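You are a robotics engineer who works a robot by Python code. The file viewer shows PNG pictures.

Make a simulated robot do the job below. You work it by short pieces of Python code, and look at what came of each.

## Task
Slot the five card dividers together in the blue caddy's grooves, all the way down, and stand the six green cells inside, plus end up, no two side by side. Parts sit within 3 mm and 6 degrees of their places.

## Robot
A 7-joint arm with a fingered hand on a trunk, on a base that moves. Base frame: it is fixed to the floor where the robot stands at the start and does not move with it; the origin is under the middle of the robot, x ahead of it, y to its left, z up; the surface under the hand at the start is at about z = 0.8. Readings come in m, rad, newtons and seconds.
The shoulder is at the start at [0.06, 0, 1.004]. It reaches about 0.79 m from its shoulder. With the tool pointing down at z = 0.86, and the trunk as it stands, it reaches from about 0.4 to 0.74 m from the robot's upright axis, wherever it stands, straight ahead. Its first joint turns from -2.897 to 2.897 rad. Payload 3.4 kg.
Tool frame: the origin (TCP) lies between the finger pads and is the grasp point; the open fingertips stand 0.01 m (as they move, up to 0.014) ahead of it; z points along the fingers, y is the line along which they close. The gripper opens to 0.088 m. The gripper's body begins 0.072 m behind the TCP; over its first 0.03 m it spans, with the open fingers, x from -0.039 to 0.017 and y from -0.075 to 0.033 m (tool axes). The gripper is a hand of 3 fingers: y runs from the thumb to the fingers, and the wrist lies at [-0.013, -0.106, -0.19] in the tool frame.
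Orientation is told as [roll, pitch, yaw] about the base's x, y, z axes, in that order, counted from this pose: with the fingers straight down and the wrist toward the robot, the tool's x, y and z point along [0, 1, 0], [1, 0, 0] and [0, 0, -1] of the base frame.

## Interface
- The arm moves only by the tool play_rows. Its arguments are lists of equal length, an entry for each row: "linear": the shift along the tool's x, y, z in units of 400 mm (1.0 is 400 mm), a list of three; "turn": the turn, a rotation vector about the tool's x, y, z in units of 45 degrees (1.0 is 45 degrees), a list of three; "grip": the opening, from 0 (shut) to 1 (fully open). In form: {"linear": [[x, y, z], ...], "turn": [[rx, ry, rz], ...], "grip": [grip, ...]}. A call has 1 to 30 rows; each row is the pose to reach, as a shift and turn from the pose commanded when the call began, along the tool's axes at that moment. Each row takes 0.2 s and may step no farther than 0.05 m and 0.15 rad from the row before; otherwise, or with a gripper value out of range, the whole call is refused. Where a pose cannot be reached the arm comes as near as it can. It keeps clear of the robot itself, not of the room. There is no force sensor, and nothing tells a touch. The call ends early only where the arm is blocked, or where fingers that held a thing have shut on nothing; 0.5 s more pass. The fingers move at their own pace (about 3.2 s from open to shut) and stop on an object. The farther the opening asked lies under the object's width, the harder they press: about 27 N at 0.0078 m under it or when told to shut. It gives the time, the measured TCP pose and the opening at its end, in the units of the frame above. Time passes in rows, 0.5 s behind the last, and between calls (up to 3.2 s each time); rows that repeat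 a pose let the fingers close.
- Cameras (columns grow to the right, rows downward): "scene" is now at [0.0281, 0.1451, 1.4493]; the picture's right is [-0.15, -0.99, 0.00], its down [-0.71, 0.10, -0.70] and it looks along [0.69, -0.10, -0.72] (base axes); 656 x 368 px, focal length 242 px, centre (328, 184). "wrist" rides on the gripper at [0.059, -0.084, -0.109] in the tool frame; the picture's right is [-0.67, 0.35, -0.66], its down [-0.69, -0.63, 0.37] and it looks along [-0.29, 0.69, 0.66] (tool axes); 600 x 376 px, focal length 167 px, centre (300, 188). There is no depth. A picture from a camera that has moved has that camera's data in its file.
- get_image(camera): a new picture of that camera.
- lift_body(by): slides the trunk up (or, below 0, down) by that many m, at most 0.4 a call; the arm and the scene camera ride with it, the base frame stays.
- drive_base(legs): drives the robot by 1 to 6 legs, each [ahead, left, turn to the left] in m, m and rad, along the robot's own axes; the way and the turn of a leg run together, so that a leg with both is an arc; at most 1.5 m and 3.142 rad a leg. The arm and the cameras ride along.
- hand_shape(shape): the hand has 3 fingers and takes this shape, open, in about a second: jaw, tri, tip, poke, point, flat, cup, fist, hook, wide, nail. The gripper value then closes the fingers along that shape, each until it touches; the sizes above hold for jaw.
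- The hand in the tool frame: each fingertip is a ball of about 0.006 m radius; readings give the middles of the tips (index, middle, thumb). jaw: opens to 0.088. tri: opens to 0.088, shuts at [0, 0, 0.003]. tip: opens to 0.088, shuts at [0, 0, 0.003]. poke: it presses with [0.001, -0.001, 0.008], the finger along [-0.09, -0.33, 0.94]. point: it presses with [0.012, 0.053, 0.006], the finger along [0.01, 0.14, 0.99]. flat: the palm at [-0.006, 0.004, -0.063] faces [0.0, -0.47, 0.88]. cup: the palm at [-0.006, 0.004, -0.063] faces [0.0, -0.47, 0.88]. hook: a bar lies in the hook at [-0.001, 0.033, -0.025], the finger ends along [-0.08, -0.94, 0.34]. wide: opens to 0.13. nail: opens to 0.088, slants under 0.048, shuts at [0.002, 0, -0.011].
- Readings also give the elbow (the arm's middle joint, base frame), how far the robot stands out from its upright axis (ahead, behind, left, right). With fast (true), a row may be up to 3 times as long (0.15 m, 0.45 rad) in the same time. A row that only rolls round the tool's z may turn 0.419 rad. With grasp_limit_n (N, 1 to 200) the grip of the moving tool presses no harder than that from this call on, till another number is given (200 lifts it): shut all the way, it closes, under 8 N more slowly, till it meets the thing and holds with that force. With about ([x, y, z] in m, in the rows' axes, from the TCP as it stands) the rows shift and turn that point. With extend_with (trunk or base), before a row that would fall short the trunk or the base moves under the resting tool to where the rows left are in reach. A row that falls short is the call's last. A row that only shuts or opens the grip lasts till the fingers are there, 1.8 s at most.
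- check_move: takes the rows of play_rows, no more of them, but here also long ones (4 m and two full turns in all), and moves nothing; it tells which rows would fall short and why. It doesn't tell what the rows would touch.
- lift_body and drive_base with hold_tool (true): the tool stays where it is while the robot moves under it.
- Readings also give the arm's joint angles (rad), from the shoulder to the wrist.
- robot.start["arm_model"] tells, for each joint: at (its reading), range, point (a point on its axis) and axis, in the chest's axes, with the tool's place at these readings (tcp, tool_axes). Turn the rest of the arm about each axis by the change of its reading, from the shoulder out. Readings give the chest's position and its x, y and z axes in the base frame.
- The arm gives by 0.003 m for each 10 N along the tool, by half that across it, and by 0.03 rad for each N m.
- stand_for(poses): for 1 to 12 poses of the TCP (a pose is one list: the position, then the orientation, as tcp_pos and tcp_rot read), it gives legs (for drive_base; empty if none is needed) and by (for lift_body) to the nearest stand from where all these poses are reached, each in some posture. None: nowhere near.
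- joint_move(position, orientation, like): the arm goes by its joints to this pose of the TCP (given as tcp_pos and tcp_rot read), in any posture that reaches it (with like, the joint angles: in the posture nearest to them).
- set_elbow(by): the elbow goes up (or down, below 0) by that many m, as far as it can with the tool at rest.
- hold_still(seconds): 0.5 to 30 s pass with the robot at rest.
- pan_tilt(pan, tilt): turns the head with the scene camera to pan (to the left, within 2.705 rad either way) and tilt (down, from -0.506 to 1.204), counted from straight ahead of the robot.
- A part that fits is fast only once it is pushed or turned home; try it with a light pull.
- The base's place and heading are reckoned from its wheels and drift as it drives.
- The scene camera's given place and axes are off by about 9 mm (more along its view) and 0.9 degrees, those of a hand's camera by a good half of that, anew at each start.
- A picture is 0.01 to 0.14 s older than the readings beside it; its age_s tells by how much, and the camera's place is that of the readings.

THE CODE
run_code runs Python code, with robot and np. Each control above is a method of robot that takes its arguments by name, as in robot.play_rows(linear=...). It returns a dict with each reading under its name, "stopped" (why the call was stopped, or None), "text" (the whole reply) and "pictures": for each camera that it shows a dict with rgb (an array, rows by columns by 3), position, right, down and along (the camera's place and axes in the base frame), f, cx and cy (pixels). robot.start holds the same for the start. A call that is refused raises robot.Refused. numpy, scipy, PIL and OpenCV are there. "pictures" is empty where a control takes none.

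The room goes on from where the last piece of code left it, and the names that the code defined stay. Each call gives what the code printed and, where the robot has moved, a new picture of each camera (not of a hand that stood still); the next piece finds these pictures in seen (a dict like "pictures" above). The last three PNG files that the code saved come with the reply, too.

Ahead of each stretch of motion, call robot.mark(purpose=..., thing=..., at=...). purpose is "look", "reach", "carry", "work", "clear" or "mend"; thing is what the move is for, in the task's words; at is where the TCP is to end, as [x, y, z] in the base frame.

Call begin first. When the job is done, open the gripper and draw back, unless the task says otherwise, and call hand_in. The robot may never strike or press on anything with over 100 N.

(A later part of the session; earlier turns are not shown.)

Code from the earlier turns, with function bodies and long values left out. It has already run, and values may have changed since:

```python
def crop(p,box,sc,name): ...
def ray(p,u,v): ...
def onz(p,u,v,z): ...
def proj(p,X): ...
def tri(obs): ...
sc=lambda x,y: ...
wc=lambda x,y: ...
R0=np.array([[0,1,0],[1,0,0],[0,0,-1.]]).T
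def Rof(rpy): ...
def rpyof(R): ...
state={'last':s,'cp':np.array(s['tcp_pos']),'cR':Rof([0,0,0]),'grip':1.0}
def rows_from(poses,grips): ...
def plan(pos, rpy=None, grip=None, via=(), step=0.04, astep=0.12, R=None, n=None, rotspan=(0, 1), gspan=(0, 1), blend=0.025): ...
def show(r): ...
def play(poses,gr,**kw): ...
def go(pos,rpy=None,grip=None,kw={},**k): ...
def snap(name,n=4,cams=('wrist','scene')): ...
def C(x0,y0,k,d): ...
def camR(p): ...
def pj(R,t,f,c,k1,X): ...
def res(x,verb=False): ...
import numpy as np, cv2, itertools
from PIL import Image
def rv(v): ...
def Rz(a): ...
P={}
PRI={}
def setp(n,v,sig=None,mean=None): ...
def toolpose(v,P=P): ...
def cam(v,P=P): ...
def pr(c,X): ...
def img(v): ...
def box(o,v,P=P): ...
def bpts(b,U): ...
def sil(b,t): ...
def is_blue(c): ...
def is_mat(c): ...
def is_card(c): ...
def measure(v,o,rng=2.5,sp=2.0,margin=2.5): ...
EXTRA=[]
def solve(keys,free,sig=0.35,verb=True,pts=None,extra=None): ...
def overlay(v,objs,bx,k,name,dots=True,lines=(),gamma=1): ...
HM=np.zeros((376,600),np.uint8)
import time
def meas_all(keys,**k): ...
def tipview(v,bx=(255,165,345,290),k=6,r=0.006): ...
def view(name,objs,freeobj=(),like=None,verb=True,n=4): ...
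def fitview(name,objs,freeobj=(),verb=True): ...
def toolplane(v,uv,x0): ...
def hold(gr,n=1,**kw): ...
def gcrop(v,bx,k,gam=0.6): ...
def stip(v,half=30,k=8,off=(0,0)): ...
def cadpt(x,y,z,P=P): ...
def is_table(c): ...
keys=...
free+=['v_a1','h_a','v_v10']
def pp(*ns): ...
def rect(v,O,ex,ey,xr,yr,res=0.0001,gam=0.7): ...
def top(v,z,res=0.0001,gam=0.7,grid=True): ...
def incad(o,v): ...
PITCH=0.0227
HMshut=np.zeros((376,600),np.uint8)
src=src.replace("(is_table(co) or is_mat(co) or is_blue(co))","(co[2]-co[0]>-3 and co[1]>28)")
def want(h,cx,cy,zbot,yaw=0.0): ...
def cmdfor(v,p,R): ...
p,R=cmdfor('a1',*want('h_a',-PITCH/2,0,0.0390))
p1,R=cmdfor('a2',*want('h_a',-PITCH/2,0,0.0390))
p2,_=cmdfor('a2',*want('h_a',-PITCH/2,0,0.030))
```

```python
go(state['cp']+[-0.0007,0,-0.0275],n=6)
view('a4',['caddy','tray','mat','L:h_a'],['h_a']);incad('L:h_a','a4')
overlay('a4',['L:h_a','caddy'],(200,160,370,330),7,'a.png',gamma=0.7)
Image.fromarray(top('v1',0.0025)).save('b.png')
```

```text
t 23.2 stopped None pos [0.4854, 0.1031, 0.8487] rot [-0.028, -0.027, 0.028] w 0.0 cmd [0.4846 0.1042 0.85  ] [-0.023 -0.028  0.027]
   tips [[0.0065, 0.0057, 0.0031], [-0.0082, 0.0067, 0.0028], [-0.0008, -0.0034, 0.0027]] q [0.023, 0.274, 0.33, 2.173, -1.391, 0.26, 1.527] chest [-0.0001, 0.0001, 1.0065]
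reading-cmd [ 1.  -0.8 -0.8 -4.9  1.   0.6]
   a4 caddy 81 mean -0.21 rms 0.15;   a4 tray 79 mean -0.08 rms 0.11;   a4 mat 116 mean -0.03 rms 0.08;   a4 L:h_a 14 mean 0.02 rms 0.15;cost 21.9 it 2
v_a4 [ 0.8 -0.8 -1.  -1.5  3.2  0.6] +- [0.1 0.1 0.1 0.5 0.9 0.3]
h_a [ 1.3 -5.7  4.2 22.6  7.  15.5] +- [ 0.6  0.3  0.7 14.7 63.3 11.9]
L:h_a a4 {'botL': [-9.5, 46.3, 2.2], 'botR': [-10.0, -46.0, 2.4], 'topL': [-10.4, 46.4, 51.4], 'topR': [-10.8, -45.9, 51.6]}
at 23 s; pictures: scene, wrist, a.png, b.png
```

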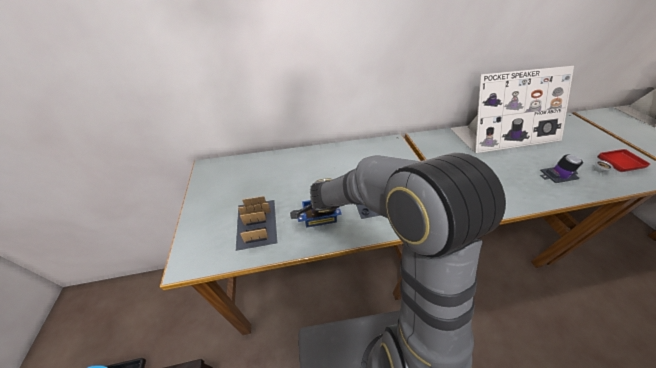

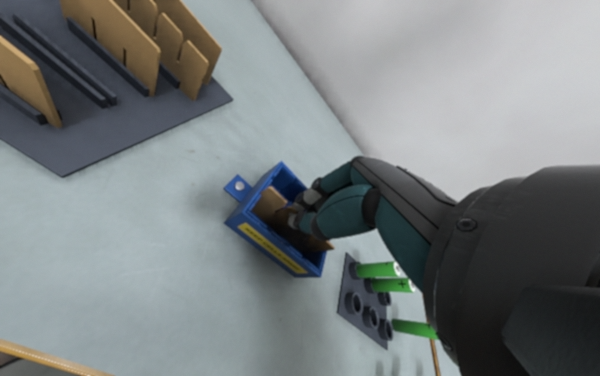

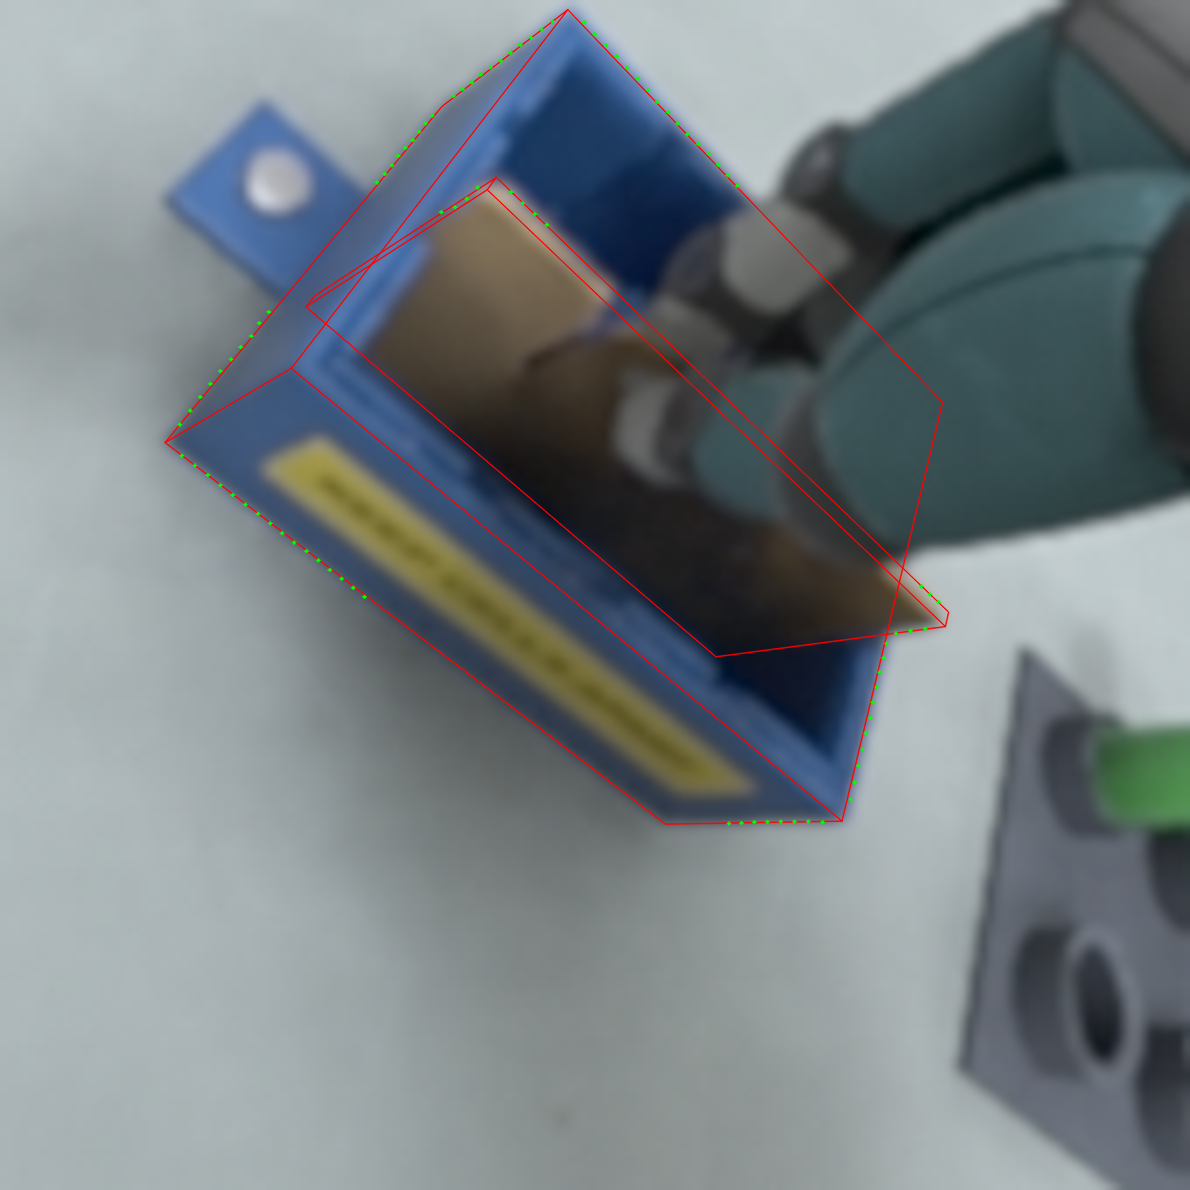

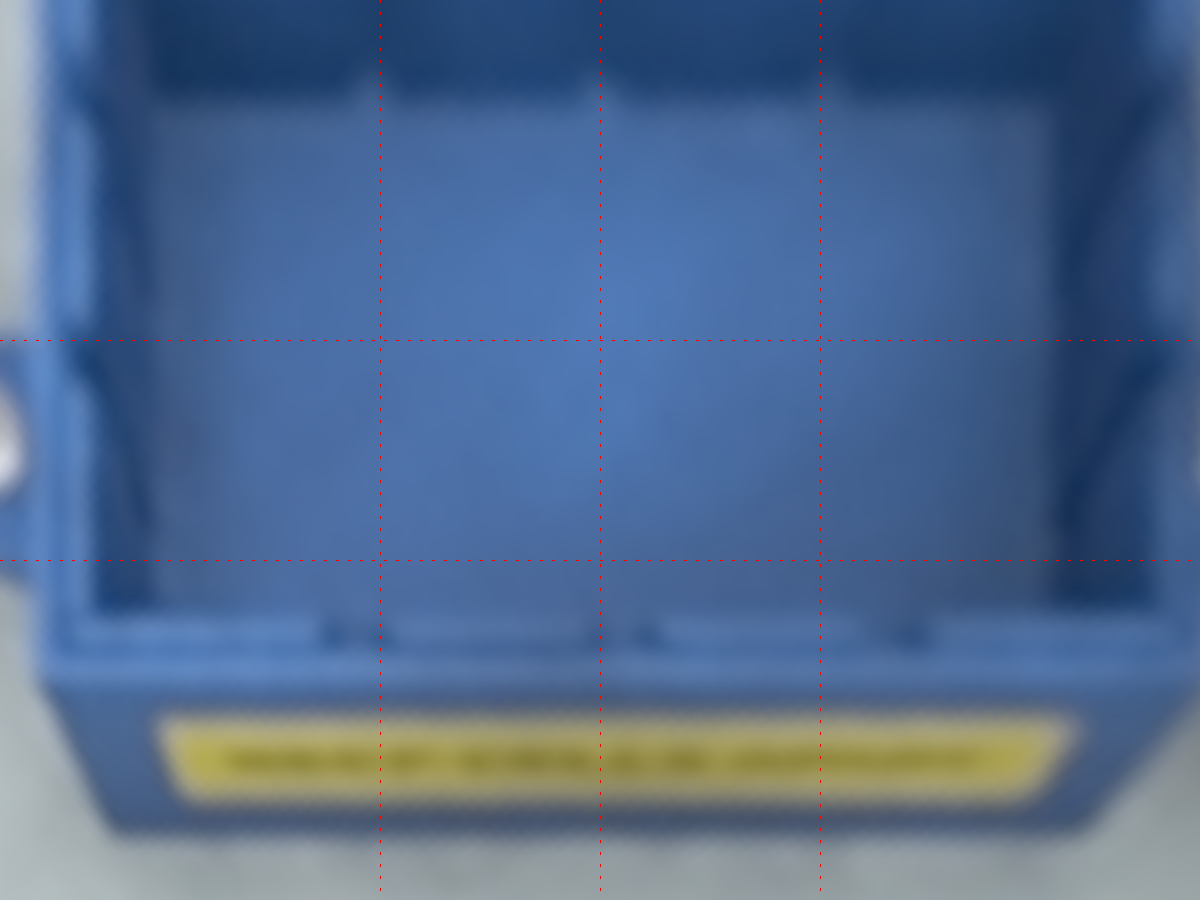

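```python
go(state['cp']+[-0.0003,0,-0.0018],n=1)
view('a5',['caddy','tray','mat','L:h_a'],['h_a']);incad('L:h_a','a5')
print(toolpose('a4')[0],toolpose('a5')[0])
```

```text
t 23.8 stopped None pos [0.4853, 0.1029, 0.8484] rot [-0.026, -0.031, 0.028] w 0.0 cmd [0.4843 0.1042 0.8482] [-0.023 -0.028  0.027]
   tips [[0.0065, 0.0057, 0.0031], [-0.0082, 0.0067, 0.0028], [-0.0008, -0.0034, 0.0027]] q [0.019, 0.274, 0.325, 2.175, -1.41, 0.257, 1.546] chest [-0.0004, 0.0008, 1.0078]
reading-cmd [ 0.6 -0.9  0.3 -2.8 -2.9  0.6]
   a5 caddy 79 mean -0.22 rms 0.14;   a5 tray 80 mean -0.07 rms 0.10;   a5 mat 115 mean -0.03 rms 0.09;   a5 L:h_a 13 mean 0.02 rms 0.16;cost 22.4 it 2
v_a5 [ 1.1 -0.9  0.4 -0.5  0.1  0.4] +- [0.1 0.1 0.1 0.5 0.9 0.3]
h_a [ 1.5 -5.6  4.5 20.4  6.3 12.9] +- [ 0.6  0.3  0.7 14.8 62.9 12. ]
L:h_a a5 {'botL': [-9.0, 46.2, 2.1], 'botR': [-9.7, -46.1, 2.4], 'topL': [-10.1, 46.4, 51.2], 'topR': [-10.8, -45.9, 51.5]}
[0.48535886 0.10344977 0.84897279] [0.48536543 0.10330496 0.84856103]
at 24 s; pictures: scene, wrist
```

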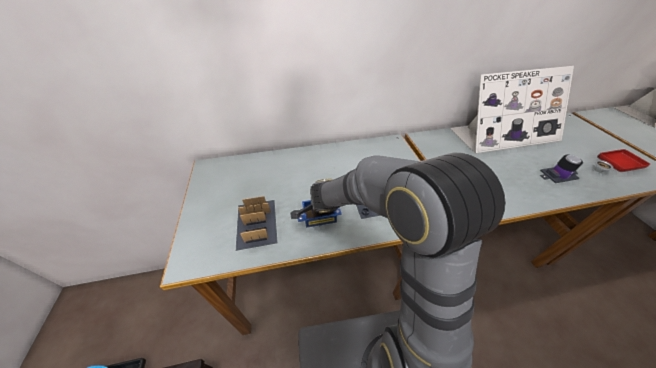

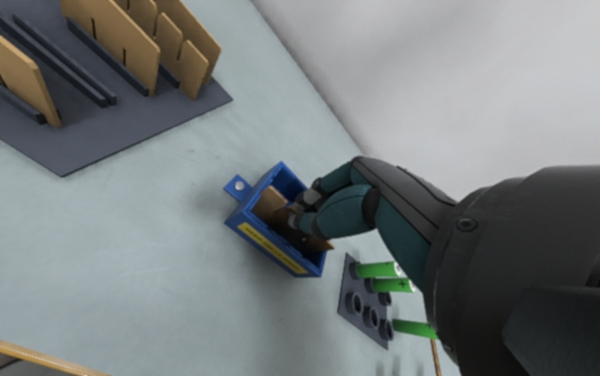

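```python
robot.mark(purpose='clear',thing='first long card divider',at=(state['cp']+[0,0,0.03]).tolist())
r=hold(0.08,1)
view('a6',['caddy','tray','mat'],verb=False)
overlay('a6',['caddy'],(200,160,370,330),7,'b.png',gamma=0.6)
t=np.array(r['fingertips'])
assert t[0,1]-t[2,1]>0.0155
def rackgrasp(n,c,depth=0.005,yaw=0.05): return P[n][:3]+Rz(yaw)@np.array([-0.001,c,-depth])
g=rackgrasp('r4',0.0013)
c0=state['cp']
go(c0+[0,0,0.024],n=2)
robot.mark(purpose='reach',thing='second long card divider',at=g.tolist())
go([g[0],g[1],0.870],[0,0,0.05],grip=0.14,via=[c0+[0.005,0.03,0.04],[g[0],g[1]-0.02,0.885]],step=0.03)
view('b0',['mat','caddy','K:r1','L:r4','K:r5'])
print(toolpose('b0')[0],g)
overlay('b0',['K:r1','K:r3','L:r4','K:r5','mat'],(150,150,390,376),5,'a.png',gamma=0.7)
```

```text
t 25.1 stopped None pos [0.4853, 0.1031, 0.8455] rot [-0.025, -0.027, 0.026] w 0.0062 cmd [0.4843 0.1042 0.8482] [-0.023 -0.028  0.027]
   tips [[0.0056, 0.009, 0.0037], [-0.0102, 0.0099, 0.0034], [-0.0001, -0.0087, 0.0015]] q [0.017, 0.278, 0.323, 2.175, -1.415, 0.258, 1.552] chest [-0.0001, 0.0008, 1.0077]
reading-cmd [ 1.2 -1.1 -2.2 -1.9  1.1 -1.4]
t 26.0 stopped None pos [0.485, 0.1033, 0.8708] rot [-0.025, -0.027, 0.026] w 0.0062 cmd [0.4843 0.1042 0.8722] [-0.023 -0.028  0.027]
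   tips [[0.0048, 0.0095, 0.004], [-0.0102, 0.0099, 0.0034], [0.0004, -0.0102, 0.0018]] q [0.091, 0.215, 0.398, 2.166, -1.15, 0.279, 1.283] chest [-0.0001, 0.0008, 1.0077]
t 28.2 stopped None pos [0.5292, 0.3009, 0.8686] rot [-0.002, -0.003, 0.048] w 0.0111 cmd [0.5287 0.3011 0.87  ] [0.   0.   0.05]
   tips [[0.0048, 0.0119, 0.0039], [-0.0104, 0.0115, 0.0037], [-0.001, -0.0117, 0.0019]] q [-0.29, 0.689, 0.511, 1.513, -1.124, 0.724, 1.344] chest [0.0001, 0.0006, 1.0069]
reading-cmd [ 0.4 -0.4 -1.4 -1.9 -3.1 -2. ]
   b0 mat 181 mean 0.00 rms 0.15;   b0 caddy 67 mean -0.15 rms 0.16;   b0 K:r1 74 mean 0.34 rms 0.80;   b0 L:r4 17 mean -0.20 rms 0.34;   b0 K:r5 22 mean 0.41 rms 0.17;cost 44.4 it 2
v_b0 [ 0.2 -0.8 -1.8 -0.7 -1.7 -0.3] +- [0.  0.1 0.1 0.6 0.5 0.4]
[0.52893122 0.30031245 0.86815266] [0.52870157 0.30108407 0.84818239]
at 28 s; pictures: scene, wrist, b.png, a.png
```

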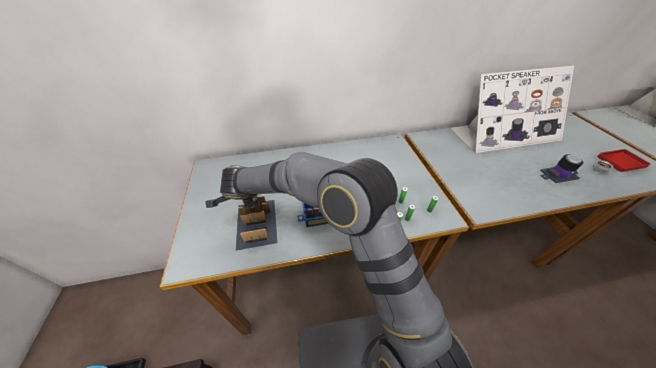

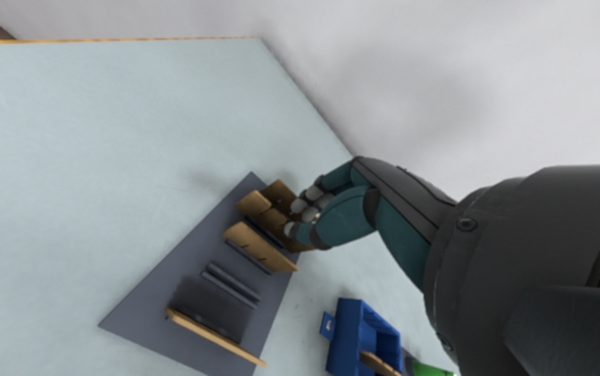

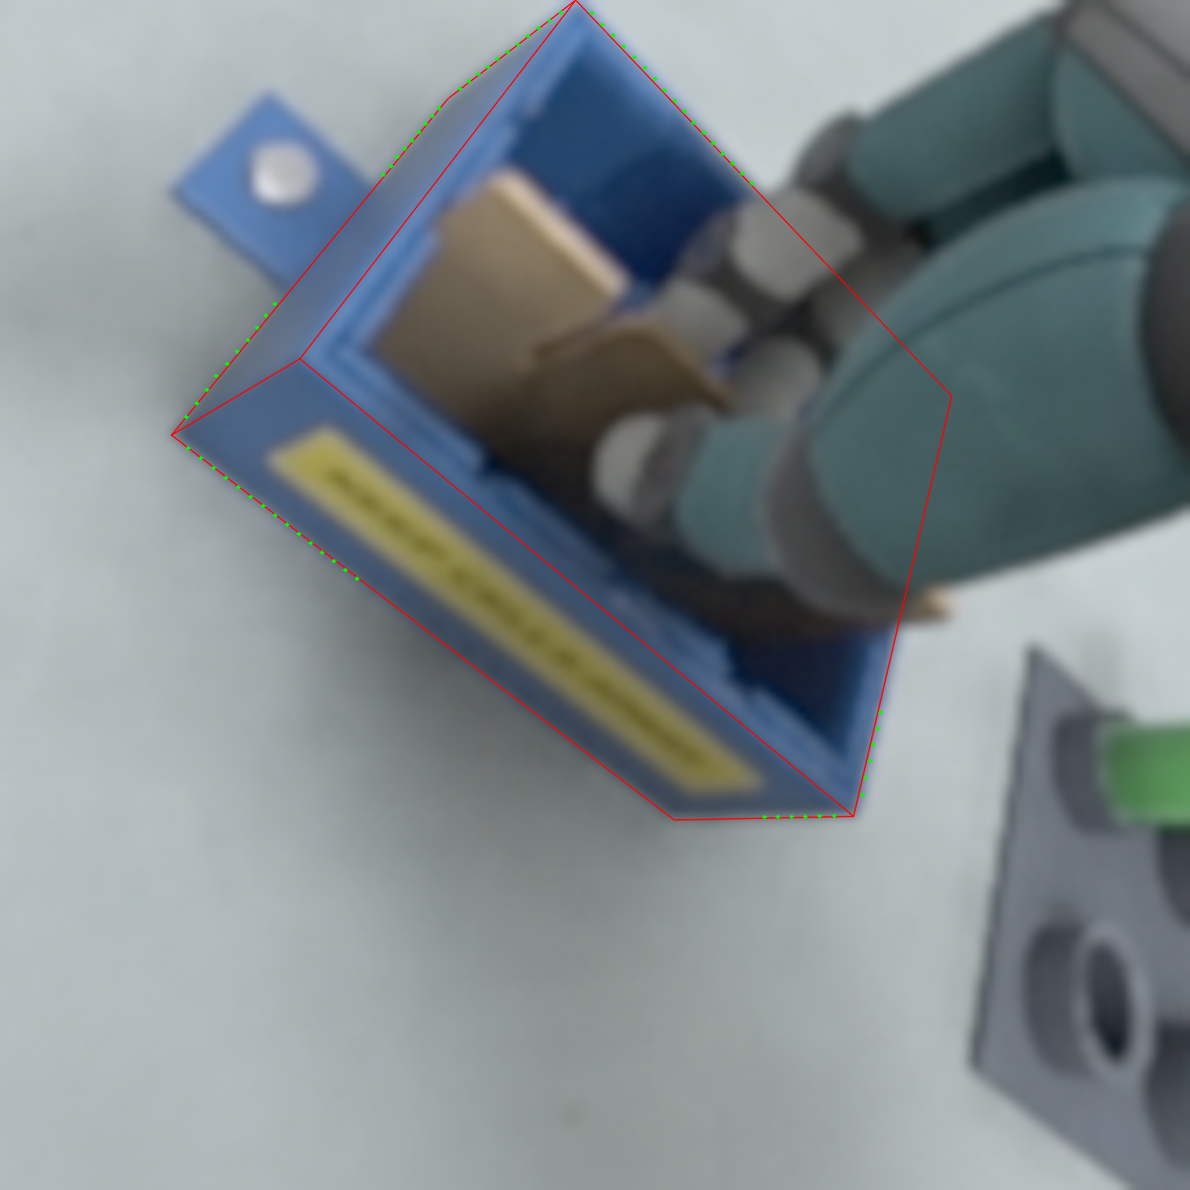

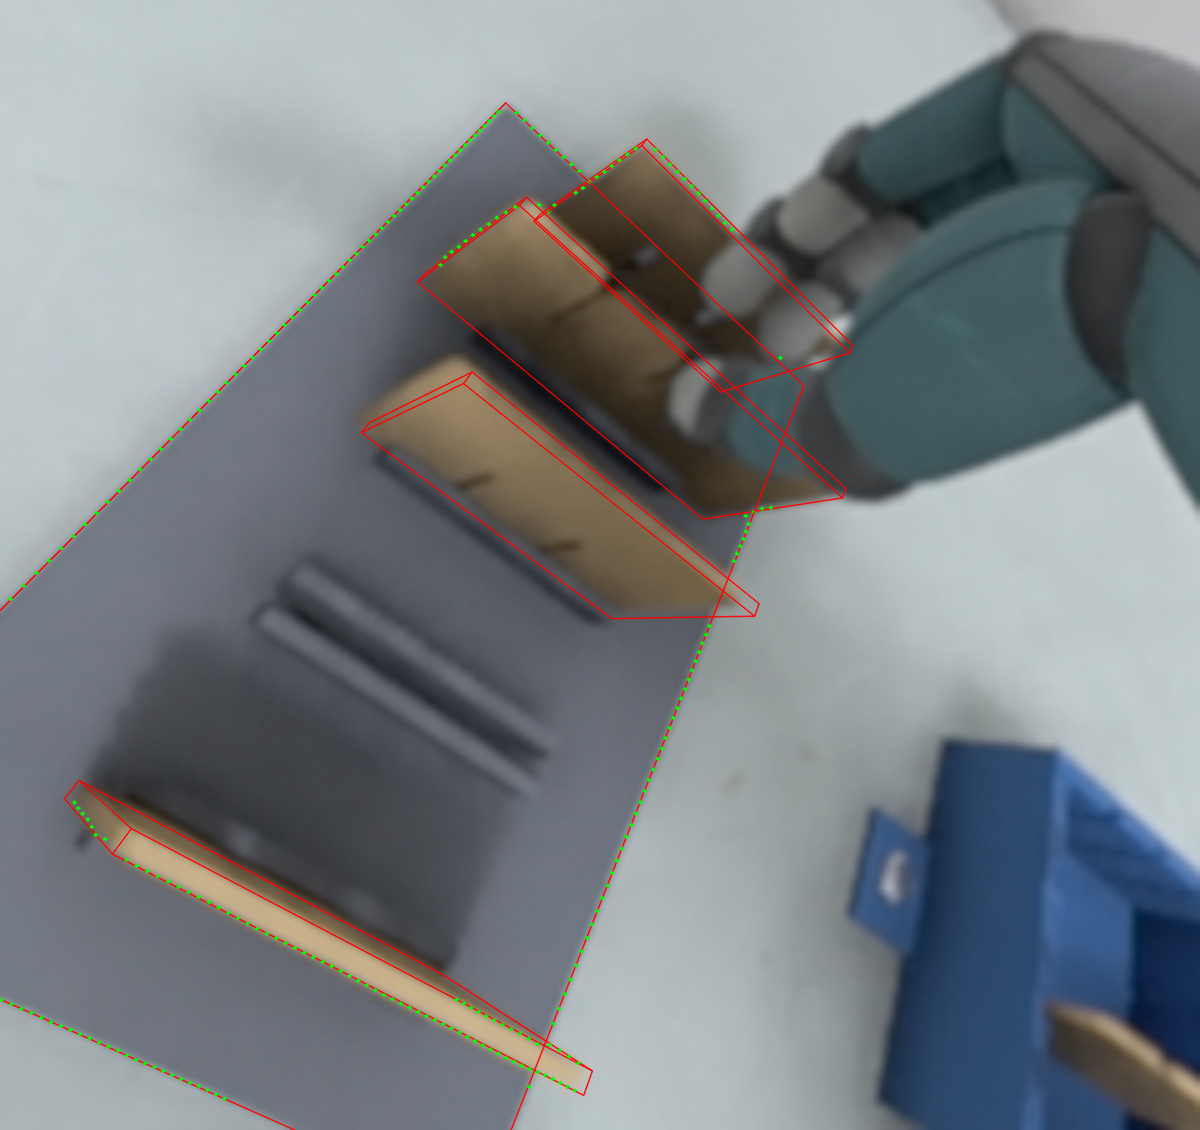

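```python
setp('r3b',P['r3']+[0,0.003,0,0,0,0],[.01,.01,.01,.002,.04,.02])
EXTRA.append(lambda Q:(Q['r3b'][2]-Q['cardD'][2]-Q['zt'][0]-Q['mat'][5])/0.0002)
keys+=[('b0',o) for o in ['mat','caddy','K:r1','K:r3b','L:r4','K:r5']]+[('a3',o) for o in ['mat','caddy','tray','K:r1','K:r3b','L:r4','K:r5']]+[('a1','K:r3b')]+[('a4',o) for o in ['mat','caddy','tray','K:r1','K:r3b','L:r4','K:r5']]
free+=['v_b0','v_a3','v_a4','r3b'];keys.remove(('a1','L:h_a'));free.remove('h_a')
t0=time.time()
for it in range(3): meas_all(keys,rng=[3,2,2][it]);solve(keys,free,verb=False)
pp('he_t','he_r','zt','cad','cadD','cardD','mat','r1','r3b','r4','r5','v_b0');print(time.time()-t0)
g=rackgrasp('r4',0.0013)
p,R=cmdfor('b0',g,Rof([0,0,0.05]));print(p)
r=go(p,[0,0,0.05],n=3)
if abs(r['tcp_pos'][2]-g[2])<0.0025 and abs(r['tcp_rot'][1])<0.008:
    r=hold(0.0,2)
view('b1',['mat','caddy','K:r1','K:r3b','K:r5'])
print(toolpose('b1')[0],g)
overlay('b1',['K:r1','K:r3b','L:r4','K:r5','mat'],(150,150,390,376),5,'a.png',gamma=0.7)
```

```text
he_t [3.4, -4.9, -6.8]
he_r [-6.0, -12.0, -1.6]
zt [802.2]
cad [497.1, 98.3, 49.0]
cadD [76.1, 98.6, 37.4]
cardD [92.2, 69.4, 49.0, 2.5]
mat [497.3, 298.2, 49.6, 169.5, 119.7, 2.3]
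r1 [433.5, 295.1, 853.6, -0.8, 0.9, 51.1]
r3b [497.6, 301.4, 853.1, -1.3, 3.1, 50.9]
r4 [529.5, 300.0, 853.2, -1.1, -4.9, 47.2]
r5 [560.9, 301.4, 853.7, -3.4, -10.6, 42.4]
v_b0 [0.1, -0.7, -1.9, -1.0, -3.0, -0.3]
5.630606412887573
[0.52830715 0.30198504 0.85011985]
t 29.1 stopped None pos [0.5274, 0.3005, 0.8482] rot [0.002, 0.004, 0.048] w 0.0111 cmd [0.5283 0.302  0.8501] [0.   0.   0.05]
   tips [[0.0048, 0.0119, 0.0039], [-0.0104, 0.0115, 0.0037], [-0.001, -0.0117, 0.0019]] q [-0.307, 0.723, 0.483, 1.52, -1.155, 0.691, 1.386] chest [0.0002, 0.0006, 1.0069]
t 30.3 stopped None pos [0.5276, 0.3005, 0.8482] rot [0.0, 0.004, 0.048] w 0.0003 cmd [0.5283 0.302  0.8501] [0.   0.   0.05]
   tips [[0.005, 0.0032, 0.0028], [-0.0081, 0.0033, 0.0028], [-0.0004, -0.0049, 0.0016]] q [-0.309, 0.721, 0.482, 1.52, -1.155, 0.691, 1.388] chest [0.0003, 0.0006, 1.0069]
reading-cmd [ 0.1 -1.4 -1.8 -0.2  4.  -2. ]
   b1 mat 165 mean 0.00 rms 0.10;   b1 caddy 70 mean -0.09 rms 0.19;   b1 K:r1 69 mean 0.46 rms 0.94;   b1 K:r3b 41 mean -0.15 rms 0.26;   b1 K:r5 21 mean 0.21 rms 0.18;cost 31.3 it 1
v_b1 [ 0.3 -1.8 -2.1  1.3  2.9 -0.7] +- [0.  0.  0.1 0.5 0.5 0.3]
[0.52858552 0.30018692 0.84798729] [0.5284132  0.30125709 0.84824731]
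at 30 s; pictures: scene, wrist, a.png
```

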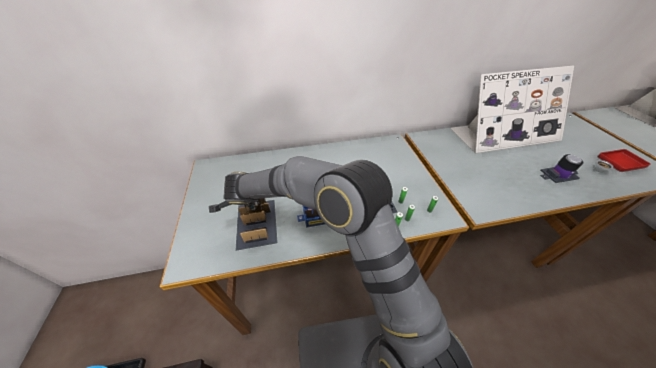

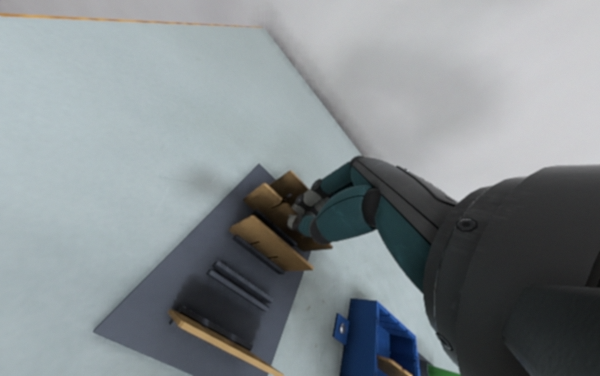

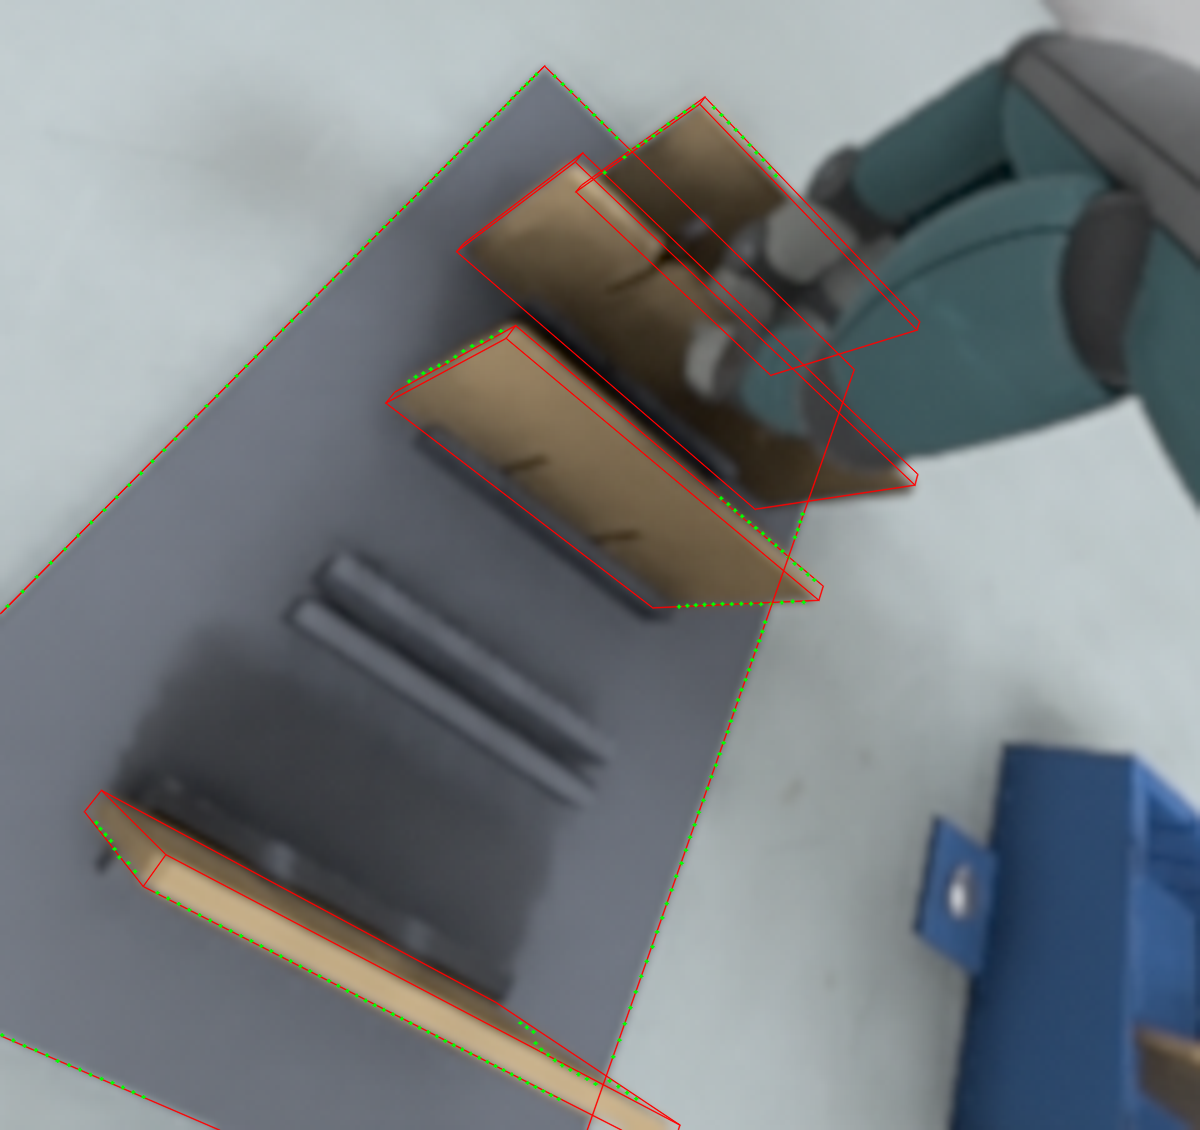

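```python
setp('h_b',[-0.0005,-0.0003,0.005,0,0,0],[0.001,0.002,0.001,0.05,0.08,0.05])
tg,Rt=want('h_b',PITCH/2,0,0.0435)
robot.mark(purpose='carry',thing='second long card divider',at=want('h_b',PITCH/2,0,0.0022)[0].tolist())
c0=state['cp']
r=go(tg+[0.0003,0.001,0.0017],R=Rt,via=[c0+[0,0,0.05],[tg[0]+0.001,tg[1]+0.04,0.902]],step=0.025,blend=0.03)
view('b2',['caddy','tray','mat','L:h_b'],['h_b']);incad('L:h_b','b2')
overlay('b2',['L:h_b','caddy'],(190,160,360,330),7,'a.png',gamma=0.7)
```

```text
t 33.5 stopped None pos [0.5108, 0.0989, 0.8895] rot [0.002, 0.004, 0.048] w 0.0003 cmd [0.5092 0.1001 0.8913] [0.    0.    0.049]
   tips [[0.005, 0.0032, 0.0028], [-0.0064, 0.0043, 0.0031], [0.0015, -0.004, 0.0021]] q [0.298, 0.279, 0.578, 2.025, -0.827, 0.339, 0.876] chest [0.0001, 0.0004, 1.0071]
reading-cmd [ 1.7 -1.  -1.4  1.8  4.1 -1. ]
   b2 caddy 48 mean -0.06 rms 0.19;   b2 tray 85 mean -0.08 rms 0.21;   b2 mat 138 mean 0.01 rms 0.09;   b2 L:h_b 64 mean -0.01 rms 0.16;cost 18.4 it 1
v_b2 [ 1.6 -1.1 -1.8  1.1  3.8  0.6] +- [0.1 0.1 0.1 0.3 0.9 0.2]
h_b [ -0.    0.3   5.1  -1.1 120.8  22.6] +- [0.3 0.1 0.5 5.7 3.9 4.7]
L:h_b b2 {'botL': [6.6, 46.5, 43.9], 'botR': [8.7, -45.7, 43.8], 'topL': [12.6, 46.6, 92.5], 'topR': [14.8, -45.6, 92.3]}
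at 34 s; pictures: scene, wrist, a.png
```

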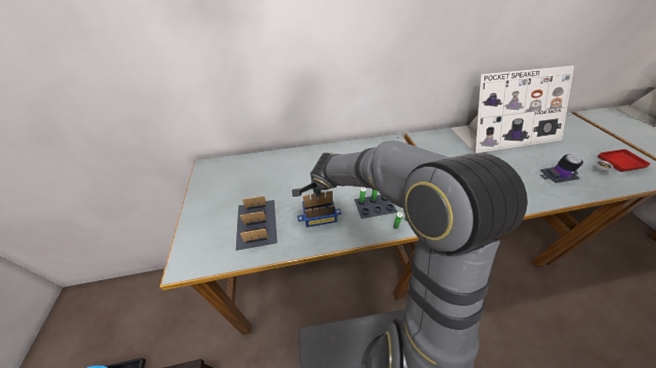

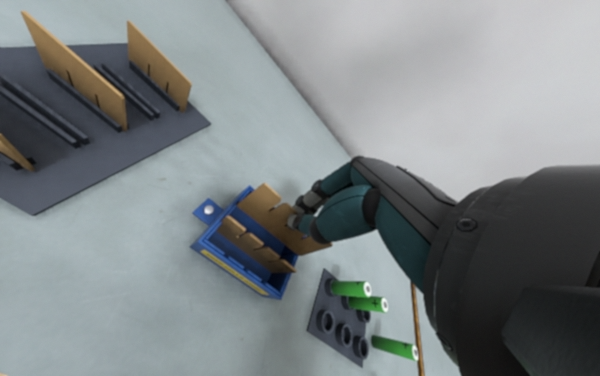

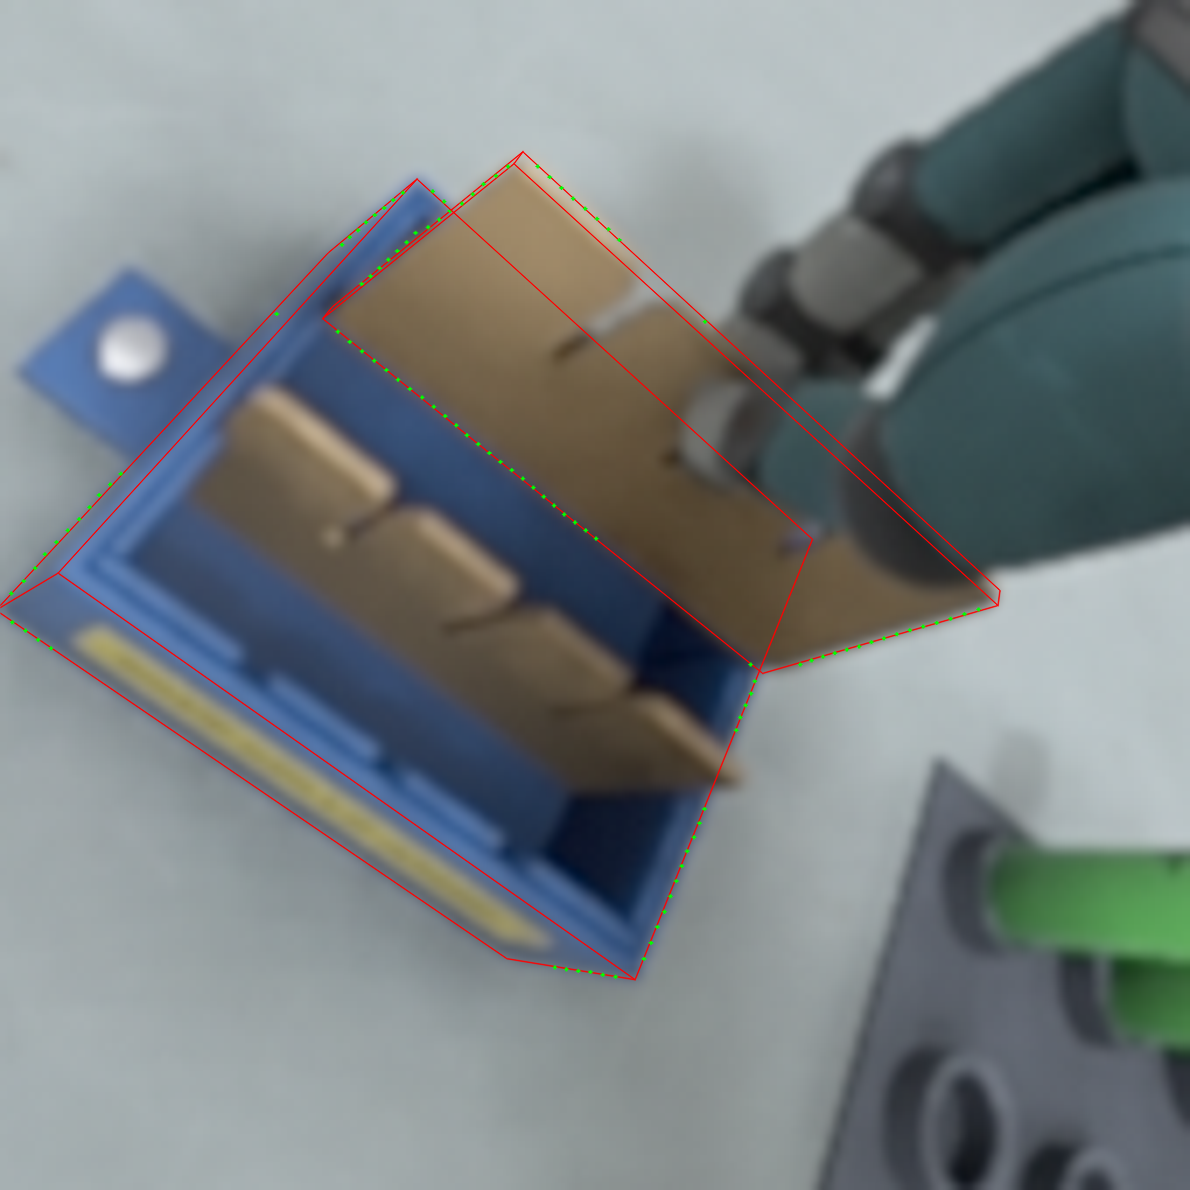

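```python
PRI['h_b']=(P['h_b'].copy(),np.array([0.001,0.002,0.001,0.05,0.08,0.05]))
p,R=cmdfor('b2',*want('h_b',PITCH/2,0,0.0392))
go(p+[0.0005,0,0],R=R,n=4)
view('b3',['caddy','tray','mat','L:h_b'],['h_b']);incad('L:h_b','b3')
overlay('b3',['L:h_b','caddy'],(185,155,360,330),7,'a.png',gamma=0.7)
```

```text
t 35.0 stopped None pos [0.5111, 0.0991, 0.885] rot [0.001, -0.125, 0.025] w 0.0003 cmd [0.508  0.0996 0.8871] [ 0.001 -0.125  0.026]
   tips [[0.005, 0.0032, 0.0028], [-0.0096, 0.0038, 0.0027], [-0.0003, -0.004, 0.001]] q [0.021, 0.216, 0.288, 2.142, -1.442, 0.208, 1.566] chest [-0.0, 0.0005, 1.0071]
reading-cmd [ 2.3 -0.9 -1.5 -0.2 -0.5 -0.8]
   b3 caddy 77 mean -0.09 rms 0.13;   b3 tray 81 mean -0.05 rms 0.22;   b3 mat 116 mean -0.02 rms 0.09;   b3 L:h_b 66 mean -0.11 rms 0.45;cost 18.8 it 2
v_b3 [ 2.6 -1.  -2.   0.2 -0.7  0.5] +- [0.1 0.1 0.1 0.4 0.9 0.3]
h_b [ 1.000e-01 -6.000e-01  5.500e+00 -2.700e+01  1.371e+02 -5.600e+00] +- [0.3 0.1 0.4 5.8 4.1 4.8]
L:h_b b3 {'botL': [13.6, 43.9, 38.3], 'botR': [10.9, -48.3, 40.6], 'topL': [14.3, 45.1, 87.2], 'topR': [11.5, -47.1, 89.5]}
at 35 s; pictures: scene, wrist, a.png
```

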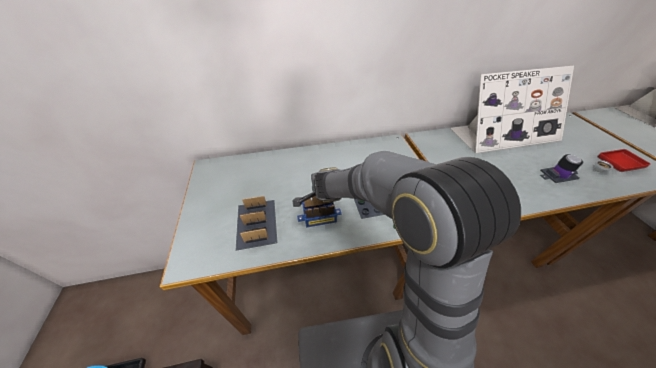

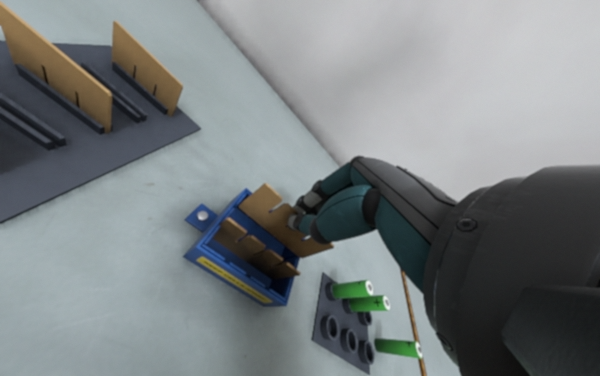

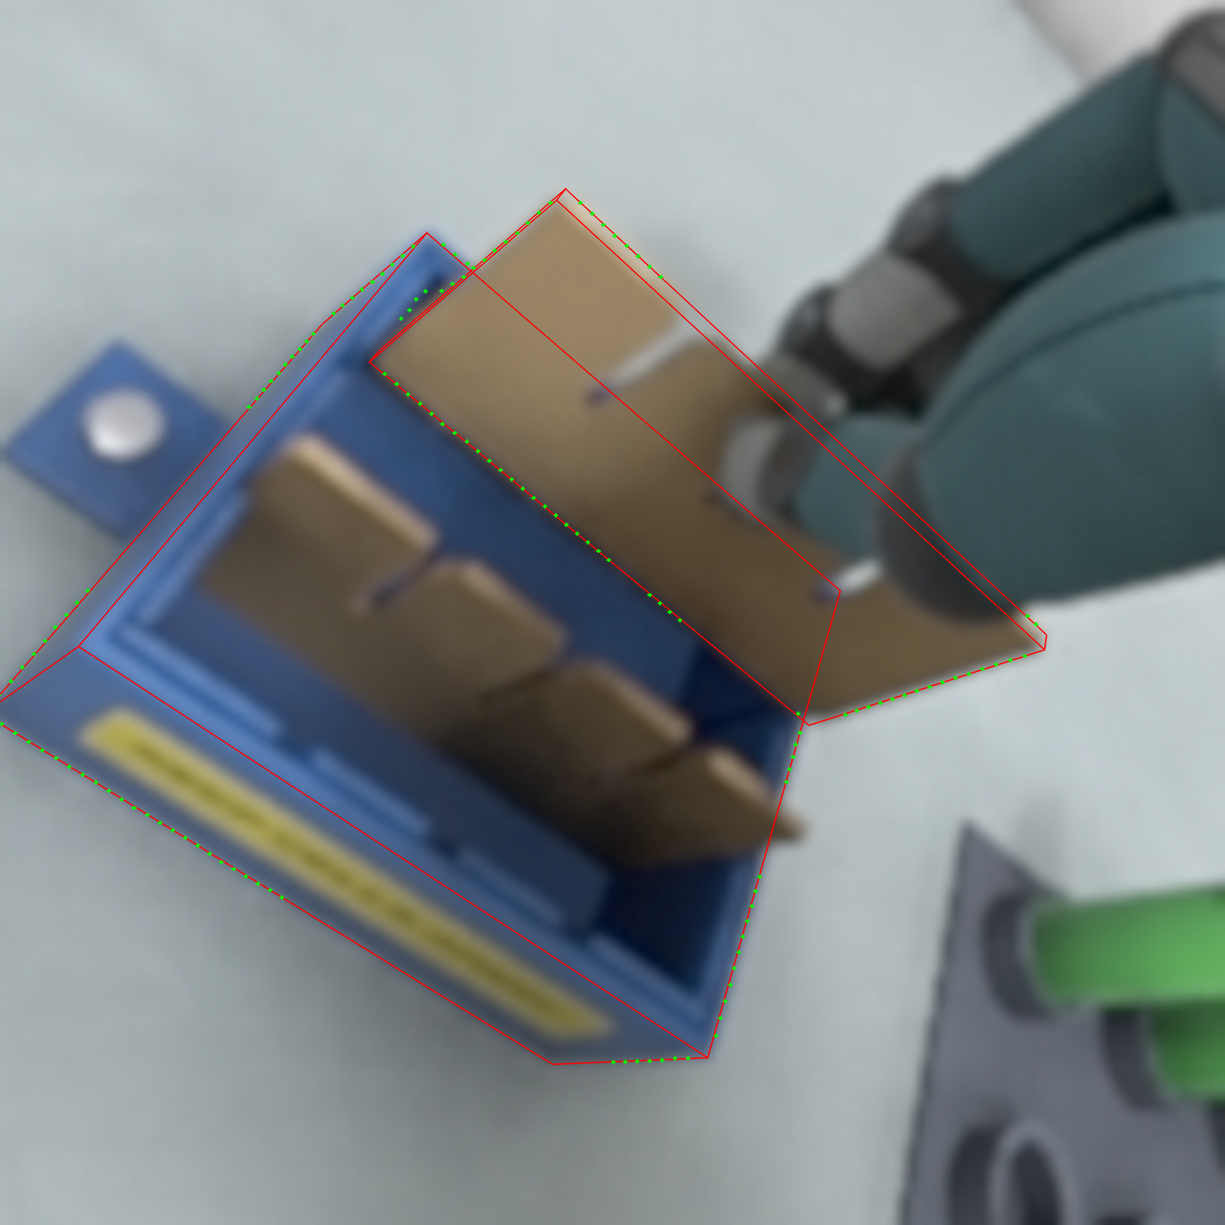

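```python
def still(sec=0.5):
    r=robot.hold_still(seconds=sec);state['last']=r;print('t',r['time_s'],r['tcp_pos'],r['fingertips']);return r
for i in range(4):
    still();view(f'b3{i}',['caddy','tray','mat','L:h_b'],['h_b'],verb=False);pp('h_b');incad('L:h_b',f'b3{i}')
```

```text
t 35.5 [0.511, 0.0989, 0.8849] [[0.005, 0.0032, 0.0028], [-0.0096, 0.0038, 0.0027], [-0.0003, -0.004, 0.001]]
reading-cmd [ 2.3 -1.  -1.6 -0.2 -0.5 -0.8]
h_b [-0.0, -0.6, 5.6, -27.4, 135.2, -4.2]
L:h_b b30 {'botL': [13.6, 43.7, 38.4], 'botR': [10.9, -48.4, 40.7], 'topL': [14.1, 45.0, 87.3], 'topR': [11.4, -47.2, 89.6]}
t 36.0 [0.5111, 0.0989, 0.8849] [[0.005, 0.0032, 0.0028], [-0.0096, 0.0038, 0.0027], [-0.0003, -0.004, 0.001]]
reading-cmd [ 2.3 -1.  -1.6 -0.2 -0.5 -0.8]
h_b [-0.0, -0.6, 5.6, -27.2, 135.2, -4.3]
L:h_b b31 {'botL': [13.6, 43.7, 38.3], 'botR': [10.9, -48.4, 40.7], 'topL': [14.1, 44.9, 87.3], 'topR': [11.4, -47.2, 89.6]}
t 36.5 [0.5111, 0.0989, 0.8849] [[0.005, 0.0032, 0.0028], [-0.0096, 0.0038, 0.0027], [-0.0003, -0.004, 0.001]]
reading-cmd [ 2.3 -1.  -1.6 -0.2 -0.5 -0.8]
h_b [0.1, -0.6, 5.5, -27.0, 136.7, -5.4]
L:h_b b32 {'botL': [13.6, 43.7, 38.3], 'botR': [10.9, -48.4, 40.6], 'topL': [14.2, 44.9, 87.2], 'topR': [11.5, -47.2, 89.5]}
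t 37.0 [0.511, 0.0989, 0.8849] [[0.005, 0.0032, 0.0028], [-0.0096, 0.0038, 0.0027], [-0.0003, -0.004, 0.001]]
reading-cmd [ 2.3 -1.  -1.6 -0.2 -0.5 -0.8]
h_b [0.1, -0.6, 5.4, -26.8, 137.1, -5.9]
L:h_b b33 {'botL': [13.7, 43.7, 38.2], 'botR': [10.9, -48.4, 40.5], 'topL': [14.3, 44.9, 87.2], 'topR': [11.5, -47.2, 89.4]}
at 37 s; pictures: scene, wrist
```

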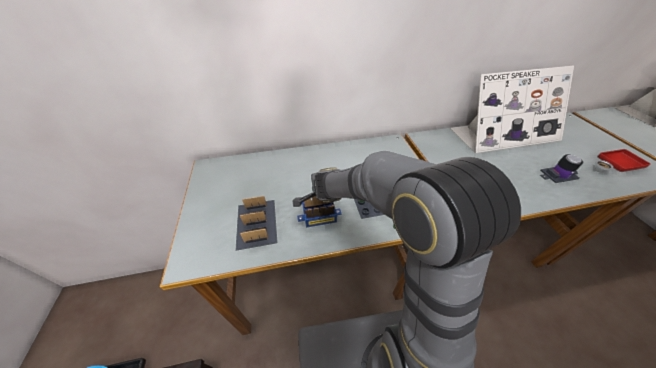

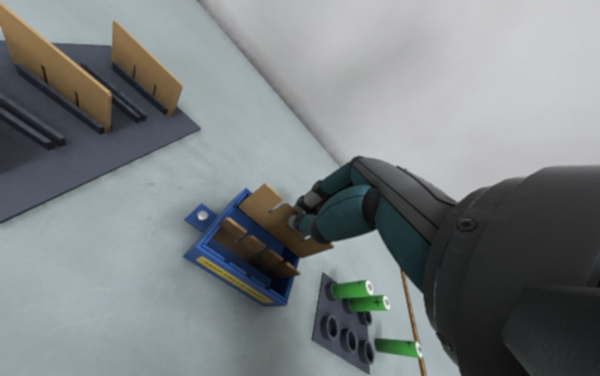

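```python
def ends(o,v):
    b=box(o,v);R=Rz(P['cad'][2]);O=cadpt(0,0,0)
    return np.array([(bpts(b,np.array(U))-O)@R*1e3 for U in [(.5,1,0),(.5,0,0),(.5,1,1),(.5,0,1)]])
p,R=cmdfor('b33',*want('h_b',PITCH/2,0,0.0388))
go(p,R=R,n=2)
view('b4',['caddy','tray','mat','L:h_b'],['h_b']);incad('L:h_b','b4')
e=ends('L:h_b','b4');vv='b4'
if np.abs(e[:2,0]-11.35).max()<1.2 and abs(e[:2,1].mean())<0.8:
    robot.mark(purpose='work',thing='second long card divider',at=want('h_b',PITCH/2,0,0.0022)[0].tolist())
    p1,R=cmdfor('b4',*want('h_b',PITCH/2,0,0.0375));p2,_=cmdfor('b4',*want('h_b',PITCH/2,0,0.030))
    play([(p1,R),(p1+(p2-p1)*0.45,R),(p2,R)],[0]*3)
    view('b5',['caddy','tray','mat','L:h_b'],['h_b']);incad('L:h_b','b5');vv='b5'
overlay(vv,['L:h_b','caddy'],(185,155,360,330),7,'a.png',gamma=0.7)
```

```text
t 38.0 stopped None pos [0.5069, 0.0999, 0.8847] rot [0.026, -0.131, 0.049] w 0.0003 cmd [0.5065 0.1008 0.8866] [ 0.026 -0.136  0.053]
   tips [[0.005, 0.0032, 0.0028], [-0.0096, 0.0038, 0.0027], [-0.0003, -0.004, 0.001]] q [0.026, 0.202, 0.272, 2.162, -1.517, 0.15, 1.632] chest [-0.0, 0.0004, 1.0071]
reading-cmd [ 1.1 -1.5 -1.1 -0.5  5.4 -4.2]
   b4 caddy 79 mean 0.02 rms 0.20;   b4 tray 77 mean -0.06 rms 0.18;   b4 mat 124 mean 0.03 rms 0.10;   b4 L:h_b 59 mean -0.01 rms 0.13;cost 18.6 it 1
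v_b4 [ 1.1 -1.5 -1.5  1.3  5.8 -4. ] +- [0.1 0.1 0.1 0.4 0.9 0.3]
h_b [ -0.   -0.6   5.6 -27.  135.5  -4.5] +- [0.3 0.1 0.5 5.3 4.3 5. ]
L:h_b b4 {'botL': [9.6, 46.0, 39.5], 'botR': [9.4, -46.2, 39.4], 'topL': [9.9, 45.9, 88.4], 'topR': [9.6, -46.3, 88.3]}
at 38 s; pictures: scene, wrist, a.png
```

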